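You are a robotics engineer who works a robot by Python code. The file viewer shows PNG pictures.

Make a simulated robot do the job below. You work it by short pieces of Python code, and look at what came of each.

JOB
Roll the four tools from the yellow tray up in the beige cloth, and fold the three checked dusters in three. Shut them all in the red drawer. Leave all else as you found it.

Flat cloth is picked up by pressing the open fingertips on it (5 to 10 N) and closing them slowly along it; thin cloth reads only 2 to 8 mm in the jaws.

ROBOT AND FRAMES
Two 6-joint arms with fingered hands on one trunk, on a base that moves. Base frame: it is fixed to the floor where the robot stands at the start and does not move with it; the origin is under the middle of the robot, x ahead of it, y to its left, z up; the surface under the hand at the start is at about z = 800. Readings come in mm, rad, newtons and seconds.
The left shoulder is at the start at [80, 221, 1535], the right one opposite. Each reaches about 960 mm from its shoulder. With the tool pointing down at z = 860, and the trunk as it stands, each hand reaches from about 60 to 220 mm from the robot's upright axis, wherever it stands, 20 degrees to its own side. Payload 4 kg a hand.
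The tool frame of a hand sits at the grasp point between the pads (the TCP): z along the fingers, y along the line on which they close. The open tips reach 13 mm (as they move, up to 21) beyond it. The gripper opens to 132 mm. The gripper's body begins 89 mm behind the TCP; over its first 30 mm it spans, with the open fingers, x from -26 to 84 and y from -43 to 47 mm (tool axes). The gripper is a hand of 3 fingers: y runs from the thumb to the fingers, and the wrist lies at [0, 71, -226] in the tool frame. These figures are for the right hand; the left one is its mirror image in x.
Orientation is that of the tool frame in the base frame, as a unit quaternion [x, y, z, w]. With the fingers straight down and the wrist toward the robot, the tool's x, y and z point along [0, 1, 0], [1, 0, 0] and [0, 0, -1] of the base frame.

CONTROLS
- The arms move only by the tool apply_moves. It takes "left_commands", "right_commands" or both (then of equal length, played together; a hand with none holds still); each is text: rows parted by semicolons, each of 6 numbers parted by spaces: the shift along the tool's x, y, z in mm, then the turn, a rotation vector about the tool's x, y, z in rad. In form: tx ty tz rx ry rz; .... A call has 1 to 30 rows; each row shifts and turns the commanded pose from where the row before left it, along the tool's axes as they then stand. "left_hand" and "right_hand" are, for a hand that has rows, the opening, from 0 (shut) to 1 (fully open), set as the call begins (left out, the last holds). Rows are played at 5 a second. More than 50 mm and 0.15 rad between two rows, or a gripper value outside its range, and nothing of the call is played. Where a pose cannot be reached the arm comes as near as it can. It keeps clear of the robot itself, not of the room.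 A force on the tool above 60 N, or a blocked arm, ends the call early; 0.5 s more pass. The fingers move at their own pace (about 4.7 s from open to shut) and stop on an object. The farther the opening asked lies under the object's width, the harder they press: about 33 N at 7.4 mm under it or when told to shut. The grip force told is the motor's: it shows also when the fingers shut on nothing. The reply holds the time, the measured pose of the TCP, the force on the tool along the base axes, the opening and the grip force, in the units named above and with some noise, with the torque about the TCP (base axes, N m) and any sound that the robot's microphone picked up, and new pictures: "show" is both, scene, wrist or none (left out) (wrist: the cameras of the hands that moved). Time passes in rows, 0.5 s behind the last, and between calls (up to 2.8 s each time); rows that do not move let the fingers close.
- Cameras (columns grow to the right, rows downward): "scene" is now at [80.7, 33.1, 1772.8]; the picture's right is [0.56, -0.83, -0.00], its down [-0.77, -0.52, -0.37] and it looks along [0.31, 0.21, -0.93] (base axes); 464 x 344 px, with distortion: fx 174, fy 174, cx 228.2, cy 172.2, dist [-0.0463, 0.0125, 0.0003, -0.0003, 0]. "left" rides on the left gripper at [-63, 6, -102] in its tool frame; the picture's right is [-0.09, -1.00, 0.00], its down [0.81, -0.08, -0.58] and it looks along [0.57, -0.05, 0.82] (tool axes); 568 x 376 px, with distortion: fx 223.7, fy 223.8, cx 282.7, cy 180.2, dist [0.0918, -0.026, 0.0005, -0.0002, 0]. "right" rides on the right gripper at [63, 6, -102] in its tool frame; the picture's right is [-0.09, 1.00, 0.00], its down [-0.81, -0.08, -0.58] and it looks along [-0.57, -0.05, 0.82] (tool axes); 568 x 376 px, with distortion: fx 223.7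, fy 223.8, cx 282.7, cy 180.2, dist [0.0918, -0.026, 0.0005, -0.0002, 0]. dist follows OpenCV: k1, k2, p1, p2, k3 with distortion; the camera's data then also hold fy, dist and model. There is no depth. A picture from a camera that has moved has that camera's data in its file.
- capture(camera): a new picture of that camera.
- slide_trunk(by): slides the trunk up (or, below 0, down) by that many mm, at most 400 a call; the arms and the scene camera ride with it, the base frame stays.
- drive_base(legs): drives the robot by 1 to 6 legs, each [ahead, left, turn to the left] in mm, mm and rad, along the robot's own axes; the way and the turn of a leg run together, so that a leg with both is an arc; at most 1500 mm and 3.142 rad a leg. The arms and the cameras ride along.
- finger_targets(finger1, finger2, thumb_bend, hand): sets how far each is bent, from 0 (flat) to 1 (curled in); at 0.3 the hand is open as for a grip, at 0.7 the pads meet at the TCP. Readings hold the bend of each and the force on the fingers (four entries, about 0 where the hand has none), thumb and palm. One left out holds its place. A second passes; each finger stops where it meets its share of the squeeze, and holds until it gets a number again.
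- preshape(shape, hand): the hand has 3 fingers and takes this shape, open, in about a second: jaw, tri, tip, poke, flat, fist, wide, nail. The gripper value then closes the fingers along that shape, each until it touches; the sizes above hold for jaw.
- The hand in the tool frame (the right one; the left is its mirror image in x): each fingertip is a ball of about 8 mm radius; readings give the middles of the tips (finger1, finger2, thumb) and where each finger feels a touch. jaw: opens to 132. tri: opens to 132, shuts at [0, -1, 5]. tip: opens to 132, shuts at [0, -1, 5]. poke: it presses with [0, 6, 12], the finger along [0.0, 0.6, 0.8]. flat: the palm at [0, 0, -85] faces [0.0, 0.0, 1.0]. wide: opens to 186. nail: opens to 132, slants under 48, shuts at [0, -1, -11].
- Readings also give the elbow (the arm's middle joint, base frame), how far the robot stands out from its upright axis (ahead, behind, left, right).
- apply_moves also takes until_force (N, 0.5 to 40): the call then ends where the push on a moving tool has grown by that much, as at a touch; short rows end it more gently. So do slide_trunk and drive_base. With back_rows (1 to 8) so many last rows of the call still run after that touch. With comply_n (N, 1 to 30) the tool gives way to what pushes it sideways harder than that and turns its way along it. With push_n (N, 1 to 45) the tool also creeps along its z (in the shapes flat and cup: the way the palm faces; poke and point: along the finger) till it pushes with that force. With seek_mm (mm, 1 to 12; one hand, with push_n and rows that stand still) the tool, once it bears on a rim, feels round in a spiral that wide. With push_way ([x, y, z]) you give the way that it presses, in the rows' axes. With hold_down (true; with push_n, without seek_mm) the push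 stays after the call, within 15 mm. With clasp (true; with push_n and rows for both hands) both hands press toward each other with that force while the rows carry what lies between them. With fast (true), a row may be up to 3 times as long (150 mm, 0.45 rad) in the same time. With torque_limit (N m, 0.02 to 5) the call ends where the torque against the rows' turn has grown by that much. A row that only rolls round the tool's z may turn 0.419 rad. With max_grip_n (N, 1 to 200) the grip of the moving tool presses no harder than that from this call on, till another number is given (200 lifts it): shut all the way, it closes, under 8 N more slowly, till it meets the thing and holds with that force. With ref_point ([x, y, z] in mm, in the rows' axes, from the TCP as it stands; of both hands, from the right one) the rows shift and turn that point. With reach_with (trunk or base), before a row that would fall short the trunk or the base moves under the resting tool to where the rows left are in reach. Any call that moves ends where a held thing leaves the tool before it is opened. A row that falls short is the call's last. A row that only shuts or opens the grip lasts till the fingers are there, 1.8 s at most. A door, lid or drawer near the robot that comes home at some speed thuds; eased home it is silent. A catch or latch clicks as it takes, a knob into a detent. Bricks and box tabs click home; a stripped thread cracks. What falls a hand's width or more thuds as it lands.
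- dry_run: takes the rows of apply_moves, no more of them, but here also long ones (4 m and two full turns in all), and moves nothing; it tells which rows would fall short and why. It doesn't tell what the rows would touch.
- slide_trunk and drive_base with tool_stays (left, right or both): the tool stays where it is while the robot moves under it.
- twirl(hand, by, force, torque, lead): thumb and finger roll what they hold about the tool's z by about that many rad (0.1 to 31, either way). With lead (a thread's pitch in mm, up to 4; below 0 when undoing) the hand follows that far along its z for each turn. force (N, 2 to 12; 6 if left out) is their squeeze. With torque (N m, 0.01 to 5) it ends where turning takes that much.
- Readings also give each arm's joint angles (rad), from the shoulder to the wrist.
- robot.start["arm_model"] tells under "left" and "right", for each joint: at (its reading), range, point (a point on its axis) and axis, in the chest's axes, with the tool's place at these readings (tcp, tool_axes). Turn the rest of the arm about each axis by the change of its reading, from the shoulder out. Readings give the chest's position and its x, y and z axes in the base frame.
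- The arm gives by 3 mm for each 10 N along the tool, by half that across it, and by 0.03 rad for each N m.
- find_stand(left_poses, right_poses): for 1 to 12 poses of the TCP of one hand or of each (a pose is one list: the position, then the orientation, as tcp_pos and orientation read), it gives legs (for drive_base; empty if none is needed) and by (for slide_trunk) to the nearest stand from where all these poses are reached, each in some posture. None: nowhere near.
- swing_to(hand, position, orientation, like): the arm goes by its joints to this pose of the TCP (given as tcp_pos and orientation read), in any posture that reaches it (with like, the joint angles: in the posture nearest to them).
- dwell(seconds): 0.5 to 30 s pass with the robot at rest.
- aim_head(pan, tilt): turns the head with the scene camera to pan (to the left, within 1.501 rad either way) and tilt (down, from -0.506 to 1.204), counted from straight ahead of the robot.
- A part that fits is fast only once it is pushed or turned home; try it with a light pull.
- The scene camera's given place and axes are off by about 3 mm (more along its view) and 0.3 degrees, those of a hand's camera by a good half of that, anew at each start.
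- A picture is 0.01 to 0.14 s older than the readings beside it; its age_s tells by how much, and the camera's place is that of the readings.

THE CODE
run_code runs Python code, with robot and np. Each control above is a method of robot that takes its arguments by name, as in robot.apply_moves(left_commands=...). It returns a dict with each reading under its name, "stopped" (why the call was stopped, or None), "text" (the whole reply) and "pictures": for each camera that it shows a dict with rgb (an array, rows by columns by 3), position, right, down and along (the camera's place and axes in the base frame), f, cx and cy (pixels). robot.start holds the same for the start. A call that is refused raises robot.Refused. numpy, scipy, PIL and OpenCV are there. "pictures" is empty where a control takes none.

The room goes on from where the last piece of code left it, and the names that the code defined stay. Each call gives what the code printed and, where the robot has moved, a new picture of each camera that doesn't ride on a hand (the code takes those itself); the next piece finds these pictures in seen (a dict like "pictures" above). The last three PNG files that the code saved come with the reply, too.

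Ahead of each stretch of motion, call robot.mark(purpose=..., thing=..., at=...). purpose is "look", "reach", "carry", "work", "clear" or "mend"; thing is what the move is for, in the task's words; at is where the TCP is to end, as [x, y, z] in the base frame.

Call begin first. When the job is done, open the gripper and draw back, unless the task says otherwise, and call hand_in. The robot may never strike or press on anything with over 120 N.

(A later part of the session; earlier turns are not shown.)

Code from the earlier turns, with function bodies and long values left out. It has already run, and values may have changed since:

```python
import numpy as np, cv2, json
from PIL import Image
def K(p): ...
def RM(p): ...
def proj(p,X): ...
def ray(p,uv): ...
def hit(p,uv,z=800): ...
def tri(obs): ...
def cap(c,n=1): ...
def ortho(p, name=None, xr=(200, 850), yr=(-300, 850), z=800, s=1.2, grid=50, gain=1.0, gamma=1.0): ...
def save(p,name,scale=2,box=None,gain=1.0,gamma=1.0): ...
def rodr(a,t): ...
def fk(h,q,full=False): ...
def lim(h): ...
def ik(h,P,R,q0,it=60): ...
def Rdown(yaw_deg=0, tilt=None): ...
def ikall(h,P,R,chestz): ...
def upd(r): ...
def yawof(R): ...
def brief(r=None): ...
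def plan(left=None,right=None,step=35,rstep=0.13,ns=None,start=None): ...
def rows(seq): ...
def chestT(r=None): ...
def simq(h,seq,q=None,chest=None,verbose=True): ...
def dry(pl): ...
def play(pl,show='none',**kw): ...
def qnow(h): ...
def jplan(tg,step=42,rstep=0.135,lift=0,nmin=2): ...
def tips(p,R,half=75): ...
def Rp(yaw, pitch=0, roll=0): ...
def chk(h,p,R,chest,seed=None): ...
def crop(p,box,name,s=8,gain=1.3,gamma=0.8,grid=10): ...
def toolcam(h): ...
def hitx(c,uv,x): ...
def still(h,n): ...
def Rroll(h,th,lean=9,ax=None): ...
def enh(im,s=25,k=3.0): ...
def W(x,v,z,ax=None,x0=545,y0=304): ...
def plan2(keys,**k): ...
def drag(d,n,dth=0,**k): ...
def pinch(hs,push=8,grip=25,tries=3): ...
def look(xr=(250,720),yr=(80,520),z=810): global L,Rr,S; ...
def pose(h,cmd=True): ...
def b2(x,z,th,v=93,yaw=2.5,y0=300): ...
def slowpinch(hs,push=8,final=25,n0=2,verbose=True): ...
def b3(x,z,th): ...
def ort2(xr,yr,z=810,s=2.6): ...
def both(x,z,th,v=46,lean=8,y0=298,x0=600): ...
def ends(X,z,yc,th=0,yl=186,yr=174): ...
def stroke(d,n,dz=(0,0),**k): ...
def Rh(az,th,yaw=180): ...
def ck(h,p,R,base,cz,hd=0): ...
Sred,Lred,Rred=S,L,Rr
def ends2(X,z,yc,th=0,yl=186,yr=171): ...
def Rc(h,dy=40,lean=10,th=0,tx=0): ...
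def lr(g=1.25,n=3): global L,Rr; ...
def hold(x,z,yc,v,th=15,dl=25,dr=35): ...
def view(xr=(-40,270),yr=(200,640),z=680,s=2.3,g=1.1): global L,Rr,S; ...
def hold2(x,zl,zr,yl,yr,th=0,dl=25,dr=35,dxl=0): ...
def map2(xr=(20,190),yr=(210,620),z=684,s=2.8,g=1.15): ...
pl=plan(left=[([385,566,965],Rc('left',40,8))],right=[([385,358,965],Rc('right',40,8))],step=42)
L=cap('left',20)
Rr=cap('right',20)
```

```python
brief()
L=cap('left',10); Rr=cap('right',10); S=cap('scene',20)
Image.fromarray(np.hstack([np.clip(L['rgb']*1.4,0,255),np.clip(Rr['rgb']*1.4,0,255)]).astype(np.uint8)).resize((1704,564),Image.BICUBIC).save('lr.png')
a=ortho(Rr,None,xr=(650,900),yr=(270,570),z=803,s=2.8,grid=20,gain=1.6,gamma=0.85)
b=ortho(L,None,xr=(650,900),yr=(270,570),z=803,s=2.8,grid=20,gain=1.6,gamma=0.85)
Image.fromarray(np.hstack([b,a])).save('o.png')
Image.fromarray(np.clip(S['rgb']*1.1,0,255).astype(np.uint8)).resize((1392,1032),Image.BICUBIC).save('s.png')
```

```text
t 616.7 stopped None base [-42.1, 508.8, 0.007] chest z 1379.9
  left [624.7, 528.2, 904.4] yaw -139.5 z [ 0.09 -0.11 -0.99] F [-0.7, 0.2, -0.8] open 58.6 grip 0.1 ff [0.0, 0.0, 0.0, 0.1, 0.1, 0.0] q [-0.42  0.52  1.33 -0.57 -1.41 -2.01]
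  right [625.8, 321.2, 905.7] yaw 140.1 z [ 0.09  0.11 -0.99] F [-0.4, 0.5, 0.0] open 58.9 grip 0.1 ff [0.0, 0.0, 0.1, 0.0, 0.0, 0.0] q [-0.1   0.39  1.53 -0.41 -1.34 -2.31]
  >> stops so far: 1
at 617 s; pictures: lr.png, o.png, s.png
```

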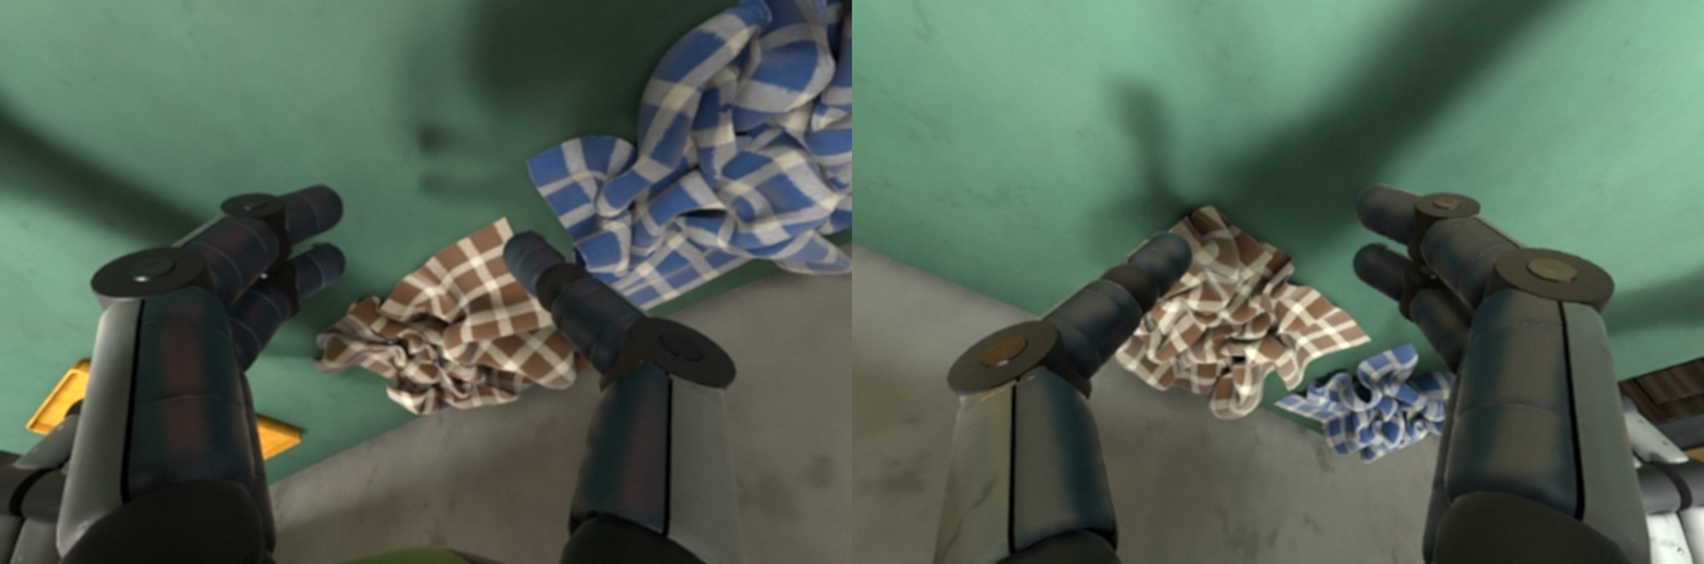

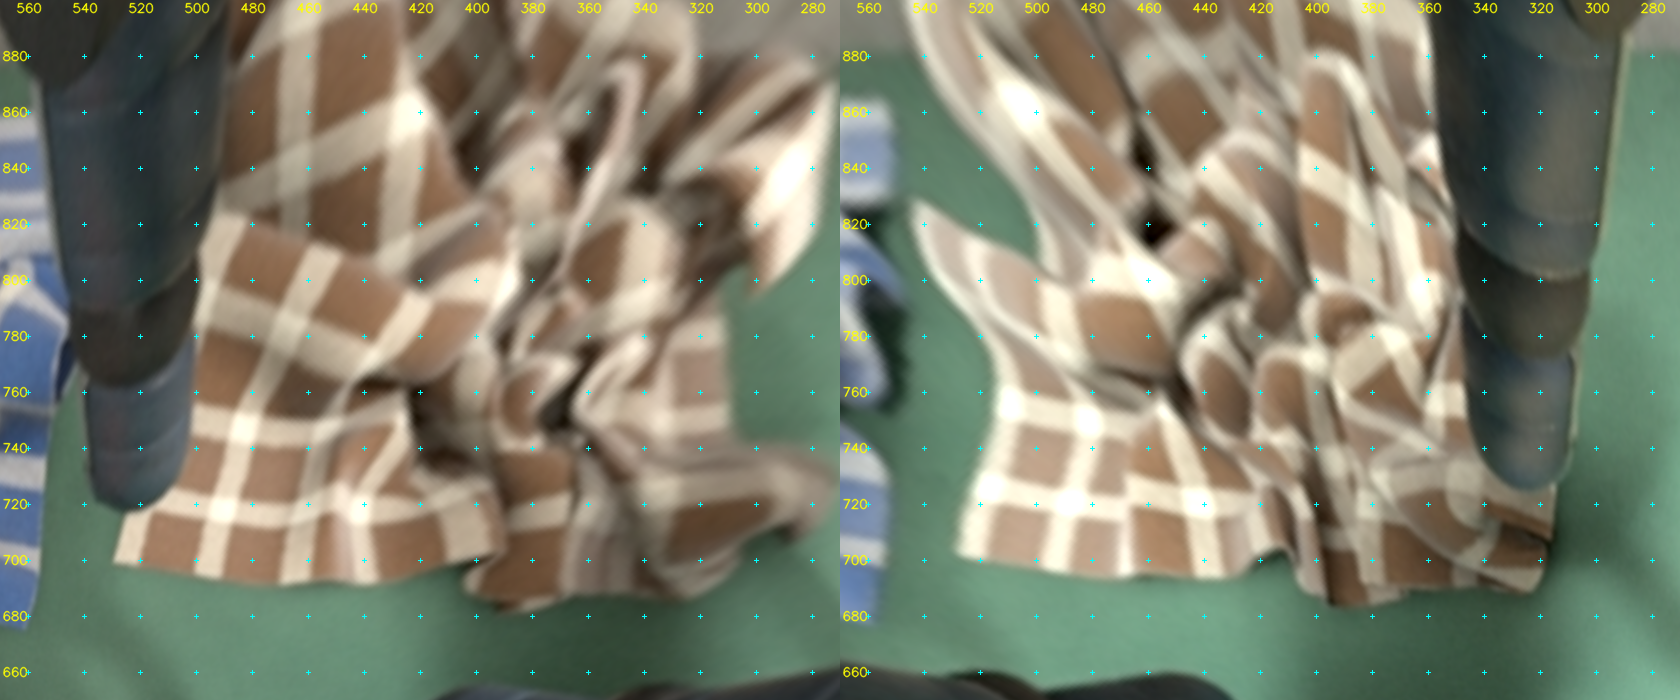

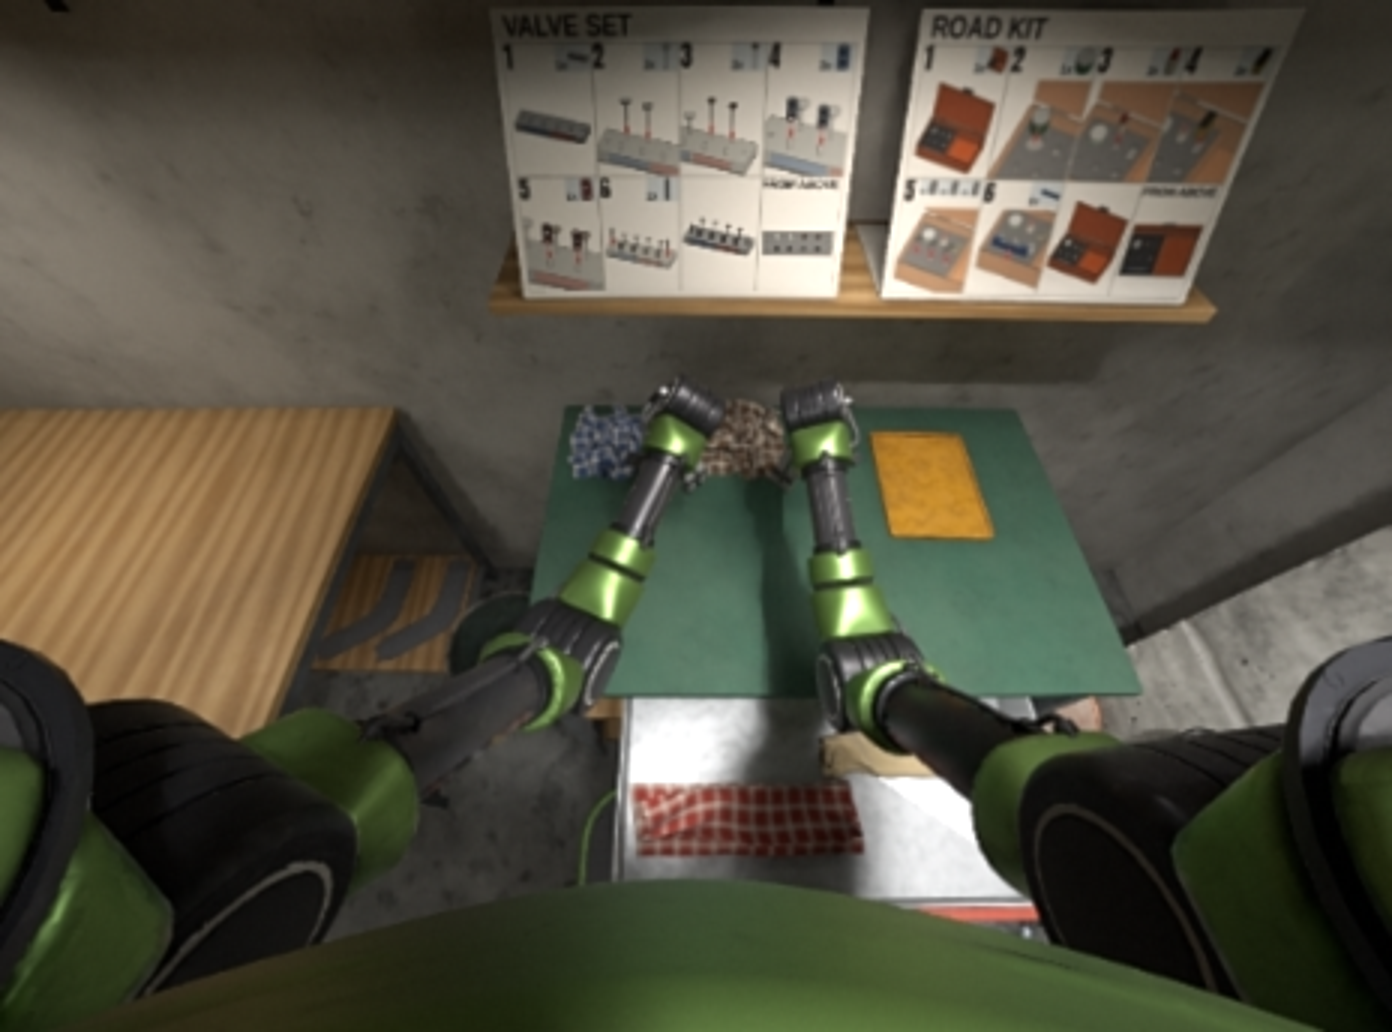

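```python
L=cap('left',30); Rr=cap('right',30)
crop(Rr,(185,125,355,235),'a.png',9,1.8,0.8,10)
crop(L,(200,135,350,255),'b.png',9,1.6,0.85,10)
```

```text
at 617 s; pictures: a.png, b.png
```

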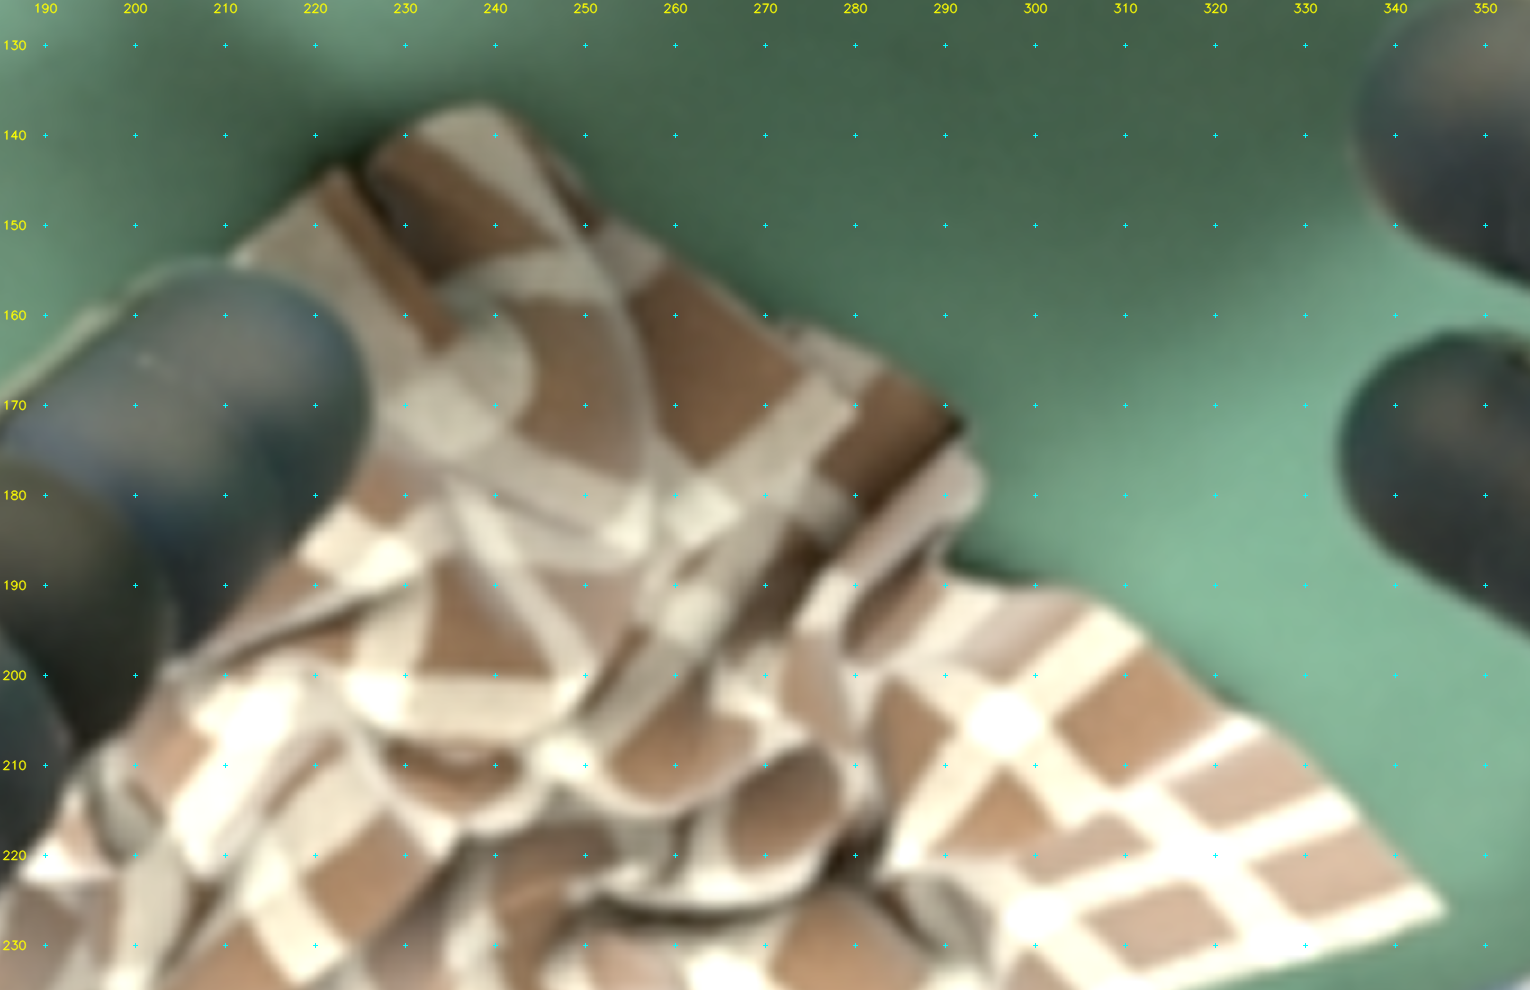

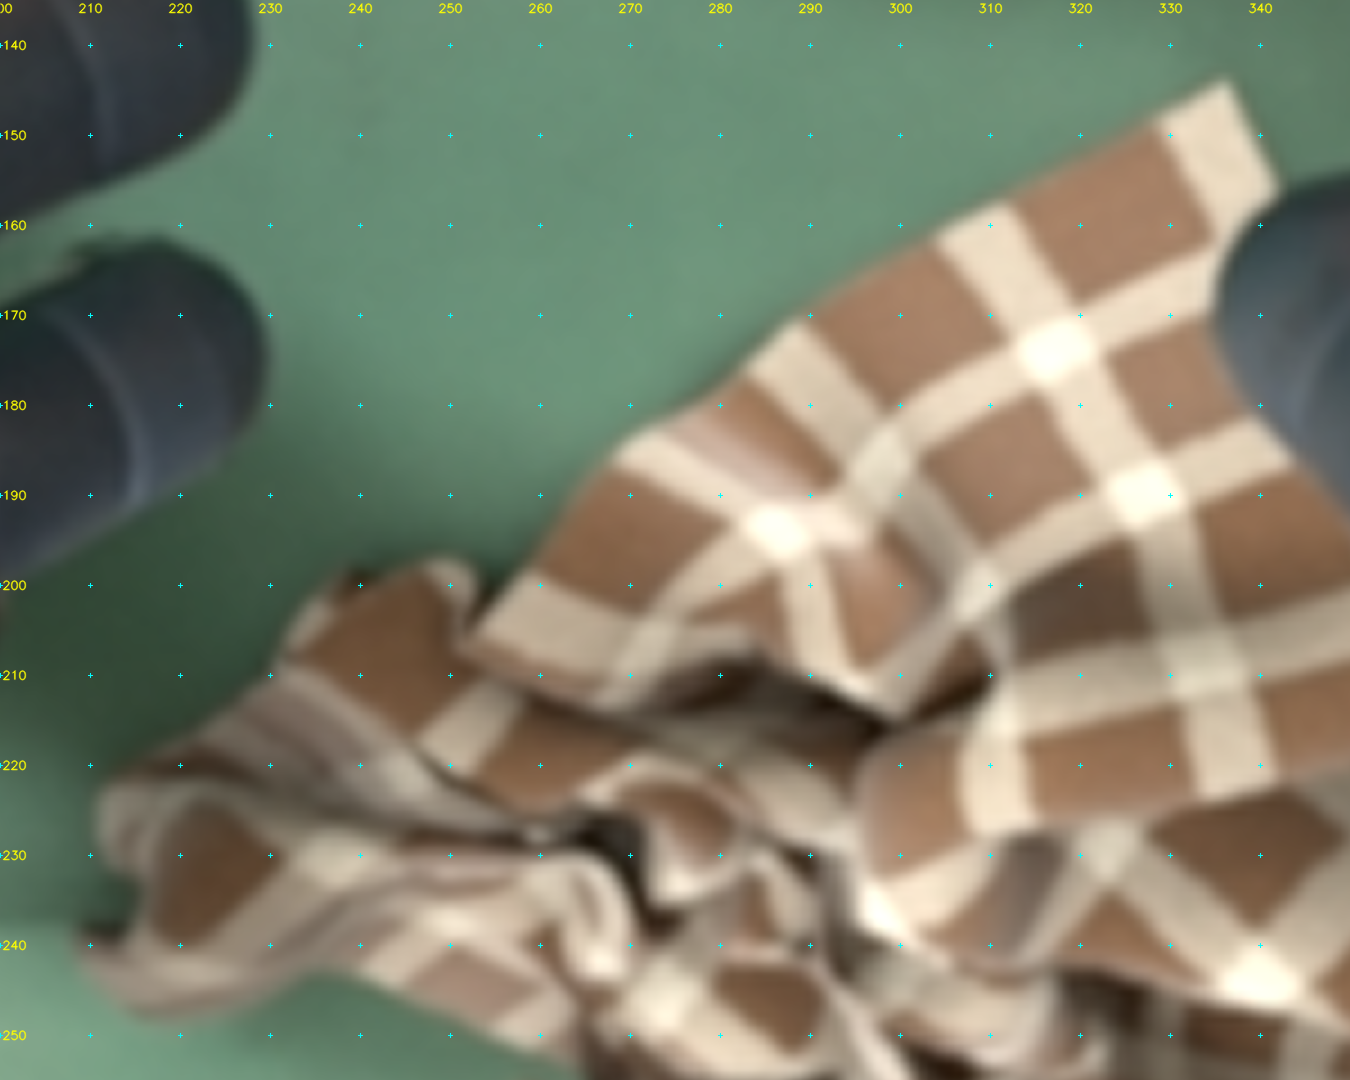

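```python
print(L['position'],Rr['position'])
Lp={'s1':(336,144),'s2':(308,159.5),'s3':(286,173),'s4':(271,183.5),'s5':(257,201.5),'a':(250,198),'b':(238,199),'c':(232,207),'d':(213,221),'e':(209,238),'f':(235,242),'g':(262,253),'h':(237,231),'i':(250,237),'j':(246,221)}
Rp_={'s1':(345.5,226),'s2':(333,213.5),'s3':(323,204.5),'s4':(308,192),'s5':(292,189.5),'s6':(293.5,178),'t':(292,172),'s7':(276,162),'s8':(254,151.5),'s9':(237,137),'u':(226,143),'v':(222,144),'w':(233,172),'x':(250,155),'y':(255,184),'z':(263,182),'q':(226,187)}
for a,ua in Lp.items():
    res=[]
    for b,ub in Rp_.items():
        X,e=tri([(L,np.array(ua,float)),(Rr,np.array(ub,float))])
        if sum(e)<3.5 and 796<X[2]<850: res.append((b,np.round(X,0).tolist(),round(sum(e),1)))
    print(a,res)
```

```text
[569.8 582.8 997.5] [572.6 266.1 997.6]
s1 [('s1', [702.0, 529.0, 801.0], 1.7)]
s2 [('s2', [698.0, 494.0, 799.0], 1.5)]
s3 [('s2', [686.0, 473.0, 817.0], 3.3), ('s3', [693.0, 465.0, 803.0], 1.8)]
s4 [('s3', [684.0, 451.0, 817.0], 2.1), ('s4', [695.0, 437.0, 798.0], 0.8)]
s5 [('s2', [672.0, 443.0, 845.0], 2.4), ('s5', [698.0, 410.0, 810.0], 1.6)]
a [('s3', [673.0, 432.0, 835.0], 2.8), ('s4', [681.0, 418.0, 820.0], 1.5), ('s6', [690.0, 403.0, 803.0], 1.1)]
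b [('t', [681.0, 393.0, 806.0], 1.9)]
c [('s6', [677.0, 390.0, 821.0], 2.6), ('t', [677.0, 387.0, 816.0], 1.1), ('s7', [686.0, 372.0, 803.0], 0.4)]
d [('s6', [665.0, 376.0, 840.0], 2.8), ('t', [665.0, 373.0, 837.0], 0.8), ('s7', [672.0, 359.0, 827.0], 0.7)]
e [('u', [694.0, 314.0, 820.0], 1.0), ('v', [696.0, 312.0, 819.0], 1.6)]
f []
g []
h [('y', [707.0, 363.0, 827.0], 2.6), ('z', [702.0, 367.0, 829.0], 2.8)]
i []
j [('z', [710.0, 375.0, 815.0], 0.8)]
at 617 s; pictures: none, as the robot has not moved
```

```python
robot.mark(purpose='reach',thing='brown checked duster',at=[712,516,818])
RL=Rc('left',40,10,tx=-2.5); RR=Rc('right',40,10,tx=-2.5)
pl=plan(left=[([665,522,872],RL),([708,519,856],RL)],right=[([665,322,874],RR),([708,322,860],RR)],step=25)
print(dry(pl))
r=play(pl,left_hand=0.46,right_hand=0.5); brief()
L=cap('left',20); Rr=cap('right',20)
Image.fromarray(np.hstack([np.clip(L['rgb']*1.4,0,255),np.clip(Rr['rgb']*1.5,0,255)]).astype(np.uint8)).resize((1704,564),Image.BICUBIC).save('lr.png')
crop(Rr,(170,80,400,250),'a.png',6,1.9,0.8,10)
```

```text
every row is in reach
left fingertips at the last pose, as now bent (base frame): [[672.0, 503.0, 850.0], [687.0, 485.0, 854.0], [738.0, 543.0, 850.0]]
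right fingertips at the last pose, as now bent (base frame): [[671.0, 337.0, 854.0], [686.0, 355.0, 858.0], [738.0, 297.0, 854.0]]
None
t 619.1 stopped None base [-42.0, 508.7, 0.007] chest z 1379.9
  left [707.5, 518.5, 855.7] yaw -140.7 z [ 0.08 -0.16 -0.98] F [-0.6, 0.1, -0.1] open 60.0 grip 0.0 ff [0.0, 0.0, 0.1, 0.0, 0.0, 0.1] q [-0.36  0.8   0.7  -0.56 -1.07 -1.87]
  right [708.3, 321.0, 859.1] yaw 140.1 z [ 0.08  0.16 -0.98] F [0.2, 0.2, 0.5] open 65.2 grip 0.2 ff [0.1, 0.0, 0.0, 0.0, 0.0, 0.0] q [-0.07  0.63  1.02 -0.38 -1.08 -2.22]
  >> left joints allow a turn about the tool's z of: [0.873, -0.349]
  >> right joints allow a turn about the tool's z of: [0.873, -0.524]
  >> stops so far: 1
at 619 s; pictures: scene, lr.png, a.png
```

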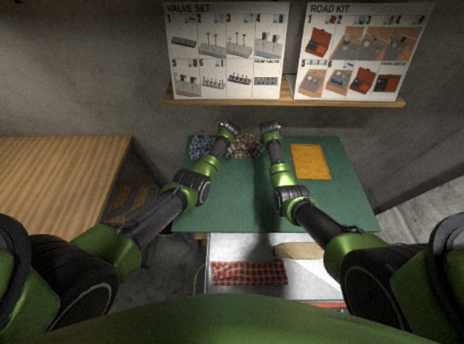

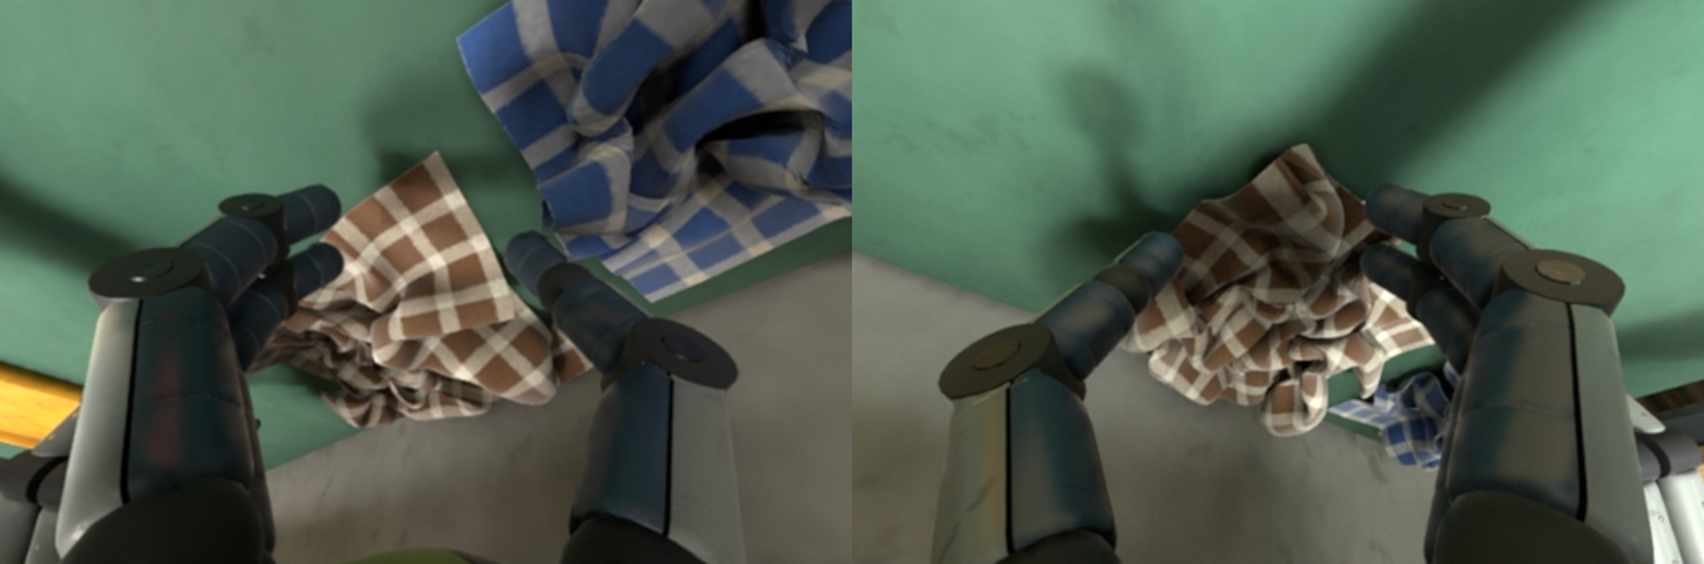

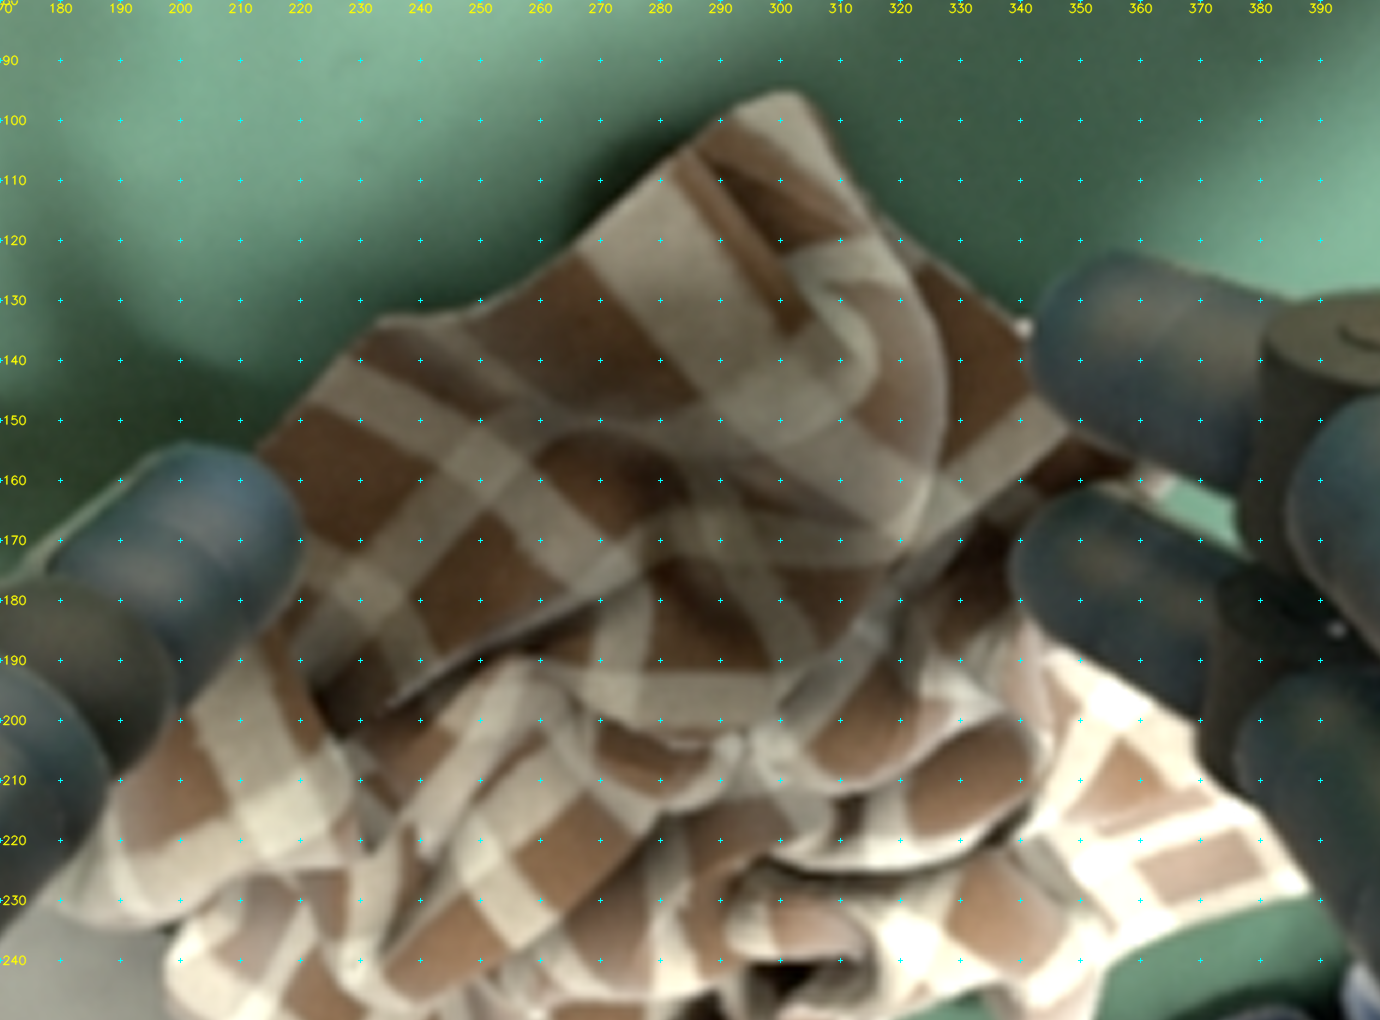

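```python
pc,Rcur=pose('right',False)
Rold=Rc('right',40,8); pold=np.array([625.8,321.2,905.7])
T=Rold@Rcur.T
old=dict(Rr); old['position']=np.array([572.6,266.1,997.6])
for k in ('right','down','along'): old[k]=T@np.array(Rr[k])
print(pold+T@(np.array(Rr['position'])-pc))
prs={'Aend':((237,137),(299,96)),'A_brownside':((231,139),(292,98.5)),'Btip':((222,144),(284,104.5)),'Bstripe':((220,146),(281,108)),'A_x':((250,155),(317,123)),'B_x':((234,171),(297,147)),'s8edge':((258,154),(324,124)),'s7x':((263,182),(327,163)),'Bx2':((255,184),(318,169)),'s7e':((275,165),(342,146)),'q':((226,187),(270,177))}
for k,(a,b) in prs.items():
    X,e=tri([(old,np.array(a,float)),(Rr,np.array(b,float))]); print(k,np.round(X,0),np.round(e,1))
for uv in [(266,121),(250,131),(233,133),(225,143),(212,155)]: print(uv,np.round(hit(Rr,np.array([uv],float),803)[0],0))
ortho(Rr,'o.png',xr=(660,800),yr=(280,420),z=812,s=6,grid=10,gain=2.0,gamma=0.8)
print('left corner',hit(L,np.array([[291.5,101]]),801))
```

```text
[572.71353777 266.07435256 997.61409316]
Aend [690. 322. 803.] [0.2 0.2]
A_brownside [693. 318. 808.] [0.1 0.2]
Btip [696. 312. 820.] [0. 0.]
Bstripe [698. 312. 821.] [0.1 0.1]
A_x [692. 341. 813.] [0.3 0.5]
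B_x [708. 336. 829.] [0.3 0.4]
s8edge [691. 350. 804.] [0.1 0.2]
s7x [708. 373. 817.] [0.7 1. ]
Bx2 [713. 367. 822.] [0.4 0.6]
s7e [693. 378. 801.] [1.8 2.6]
q [754. 355. 806.] [1.  1.4]
(266, 121) [719. 318. 803.]
(250, 131) [733. 315. 803.]
(233, 133) [743. 307. 803.]
(225, 143) [754. 308. 803.]
(212, 155) [771. 307. 803.]
left corner [[701.51753062 528.51888933 801.        ]]
at 619 s; pictures: o.png
```

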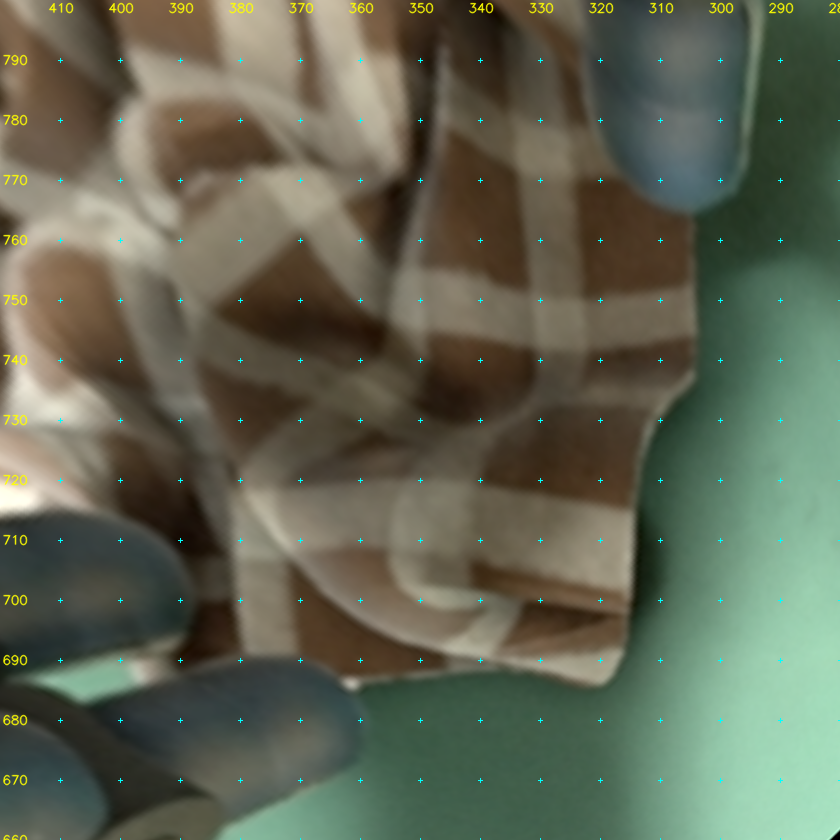

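```python
robot.mark(purpose='reach',thing='brown checked duster',at=[710,500,815])
RL=Rc('left',35,10,tx=-2.5)
pl=plan(left=[([709.5,502,836],RL),([709.8,500,826],RL),([709.8,500,819],RL)],ns=[3,2,2])
r=play(pl,left_hand=0.32); brief()
print(r['left_fingertips'] if 'left_fingertips' in r else [k for k in r if 'left' in k])
L=cap('left',6); crop(L,(170,60,420,260),'a.png',5,1.6,0.85,10)
```

```text
t 621.0 stopped None base [-42.0, 508.7, 0.007] chest z 1379.8
  left [711.0, 499.5, 821.4] yaw -145.3 z [ 0.06 -0.17 -0.98] F [-0.6, 0.1, 0.1] open 42.6 grip 0.0 ff [0.0, 0.0, 0.0, 0.0, 0.0, 0.1] q [-0.37  0.96  0.27 -0.63 -0.81 -1.76]
  right [708.4, 320.9, 858.6] yaw 140.1 z [ 0.08  0.16 -0.98] F [0.0, 0.2, 0.3] open 65.2 grip 0.1 ff [0.0, 0.0, 0.0, 0.1, 0.0, 0.0] q [-0.07  0.63  1.02 -0.39 -1.08 -2.22]
  >> left hand out of reach, approached as far as the arm can: row 7 (row 7: the arm is stretched; short by 4.0 mm and 0.0 rad)
  >> left joints allow a turn about the tool's z of: [0.698, 0.0]
  >> stops so far: 1
[[-12.3, 29.4, 5.1], [12.0, 29.2, 5.0], [-0.1, -29.9, 4.2]]
at 621 s; pictures: scene, a.png
```

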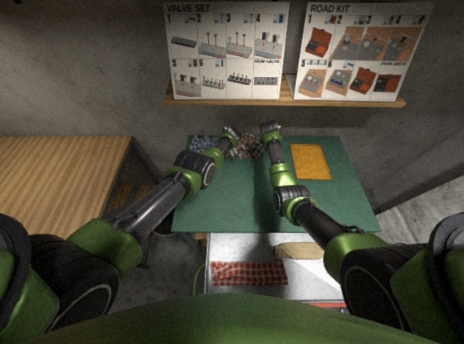

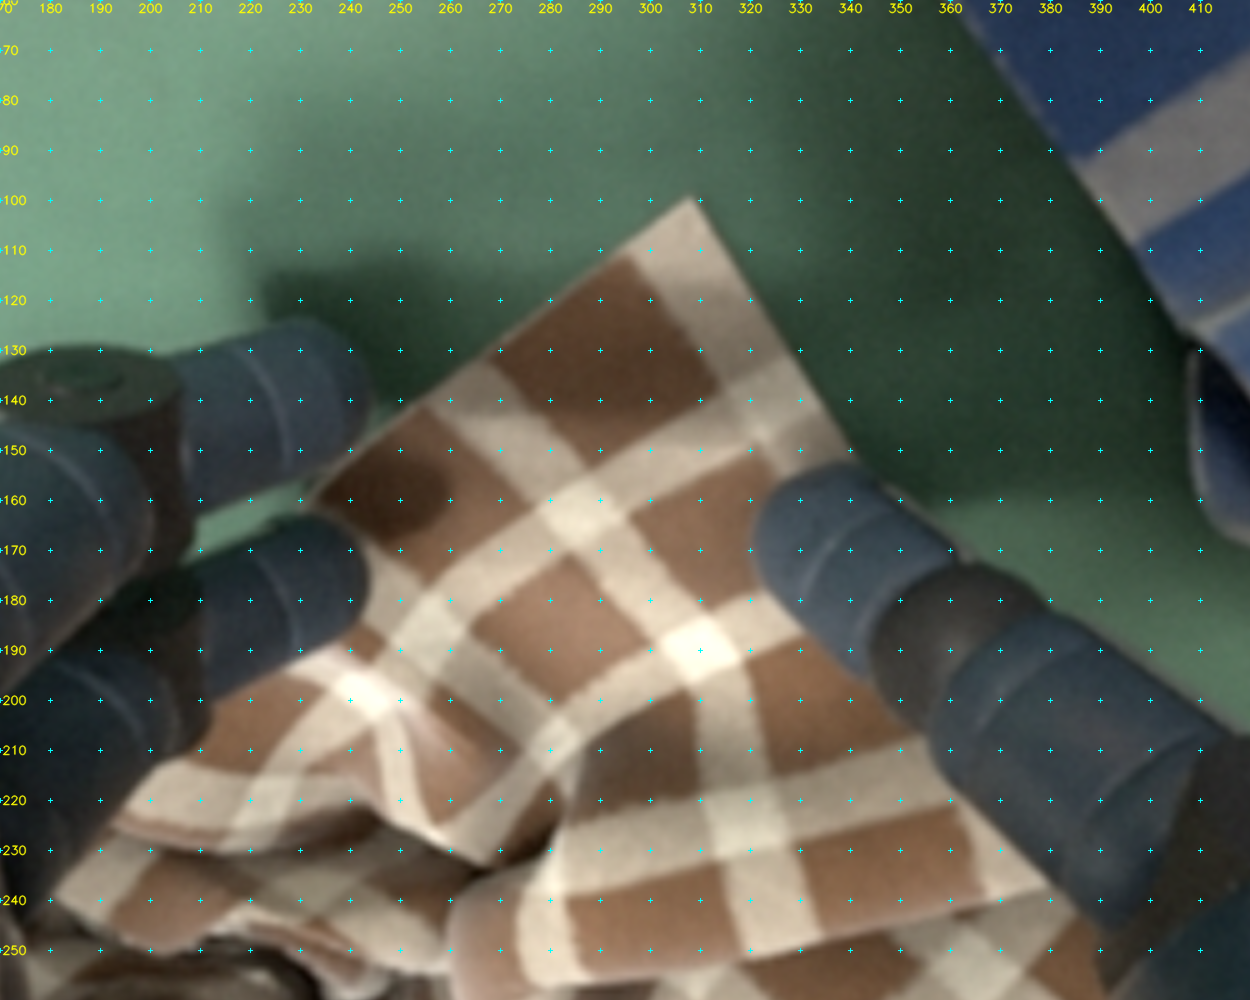

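```python
r=upd(robot.slide_trunk(by=-35,tool_stays='both'))
pl=plan(left=[([708.3,502.5,817.5],RL)],ns=[2])
r=play(pl); brief()
r=slowpinch('left',push=8,final=25); brief()
L=cap('left',6); crop(L,(170,60,420,260),'a.png',5,1.6,0.85,10)
```

```text
t 623.8 stopped None base [-42.0, 508.7, 0.007] chest z 1345.0
  left [707.2, 503.1, 817.3] yaw -145.4 z [ 0.06 -0.17 -0.98] F [-0.3, 0.4, 0.6] open 42.6 grip 0.0 ff [0.1, 0.1, 0.1, 0.0, 0.0, 0.0] q [-0.37  0.82  0.66 -0.52 -1.01 -1.93]
  right [708.6, 321.0, 858.8] yaw 140.1 z [ 0.08  0.16 -0.98] F [0.0, -0.1, 0.2] open 65.2 grip 0.1 ff [0.1, 0.1, 0.0, 0.0, 0.0, 0.0] q [-0.07  0.63  1.12 -0.37 -1.17 -2.26]
  >> left joints allow a turn about the tool's z of: [0.698, -0.175]
  >> stops so far: 1
  slow 0  [(9.0, 7.3, 8.1)]
  firm  [(4.1, 19.7, 3.7)]
t 631.8 stopped None base [-42.0, 508.8, 0.007] chest z 1345.1
  left [707.8, 501.8, 813.8] yaw -145.3 z [ 0.06 -0.17 -0.98] F [-1.2, 0.7, 3.7] open 4.1 grip 19.7 ff [0.1, 0.1, 0.0, 0.0, 0.0, 0.0] q [-0.37  0.83  0.62 -0.54 -0.99 -1.91]
  right [708.0, 321.1, 859.3] yaw 140.1 z [ 0.08  0.16 -0.98] F [-0.7, 0.2, 0.2] open 65.2 grip 0.1 ff [0.0, 0.0, 0.1, 0.0, 0.1, 0.1] q [-0.07  0.63  1.12 -0.37 -1.17 -2.26]
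  >> left joints allow a turn about the tool's z of: [0.698, -0.175]
  >> stops so far: 1
at 632 s; pictures: scene, a.png
```

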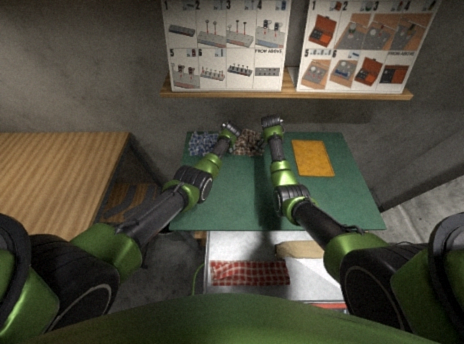

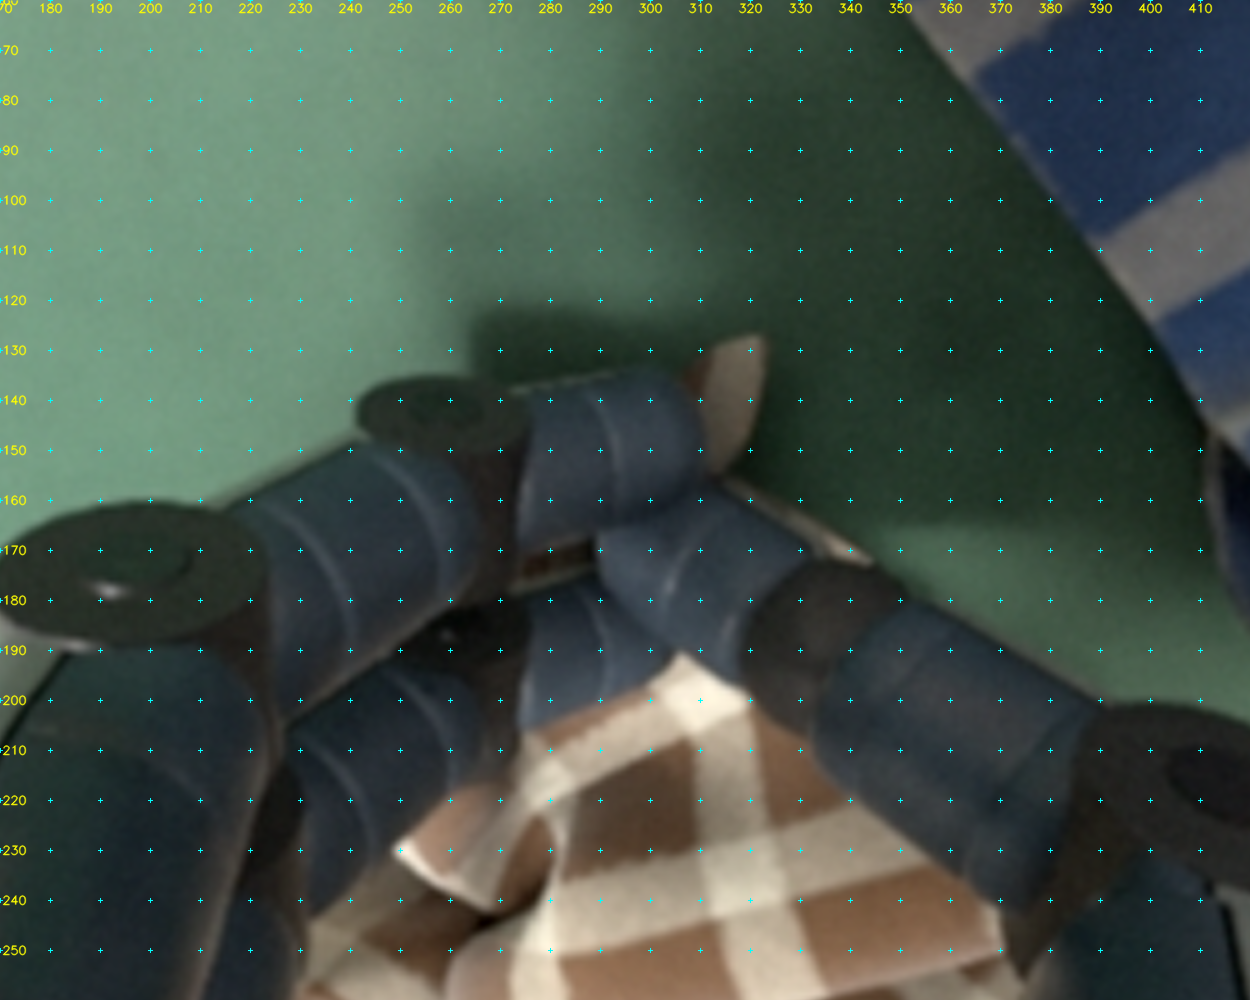

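```python
robot.mark(purpose='work',thing='brown checked duster',at=[470,640,835])
pl=plan(left=[([700,505,830],RL),([610,555,838],RL),([470,640,838],Rc('left',30,5))],right=[([700,321,866],RR),([650,328,880],RR),([575,335,900],Rc('right',30,8))],step=[10,20,22])
dry(pl)
r=play(pl); brief()
look(xr=(400,900),yr=(220,760),z=805)
ortho(Rr,'o.png',xr=(500,880),yr=(240,620),z=805,s=2.8,grid=20,gain=1.5,gamma=0.85);
```

```text
every row is in reach
left fingertips at the last pose, as now bent (base frame): [[469.0, 654.0, 836.0], [483.0, 635.0, 837.0], [481.0, 648.0, 838.0]]
right fingertips at the last pose, as now bent (base frame): [[533.0, 345.0, 894.0], [545.0, 366.0, 897.0], [611.0, 314.0, 896.0]]
t 633.4 stopped stopped in row 5 (left hand): the held thing left the tool; the commanded pose is now the measured one base [-42.0, 508.7, 0.007] chest z 1345.0
  left [668.2, 523.1, 833.1] yaw -145.4 z [ 0.06 -0.17 -0.98] F [-0.5, 0.7, 0.0] open 1.4 grip 0.1 ff [0.0, 0.0, 0.0, 0.0, 0.0, 0.0] q [-0.36  0.62  1.06 -0.47 -1.18 -2.04]
  right [682.9, 323.4, 871.2] yaw 140.6 z [ 0.08  0.16 -0.98] F [-0.2, -0.2, -0.2] open 65.2 grip 0.0 ff [0.0, 0.1, 0.0, 0.0, 0.0, 0.0] q [-0.08  0.55  1.28 -0.35 -1.25 -2.3 ]
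  >> left joints allow a turn about the tool's z of: [0.698, -1.047]
  >> right joints allow a turn about the tool's z of: [1.745, -0.524]
  >> stops so far: 1
  >> stopped in row 5 (left hand): the held thing left the tool; the commanded pose is now the measured one
at 633 s; pictures: scene, lr.png, o2.png, o.png
```

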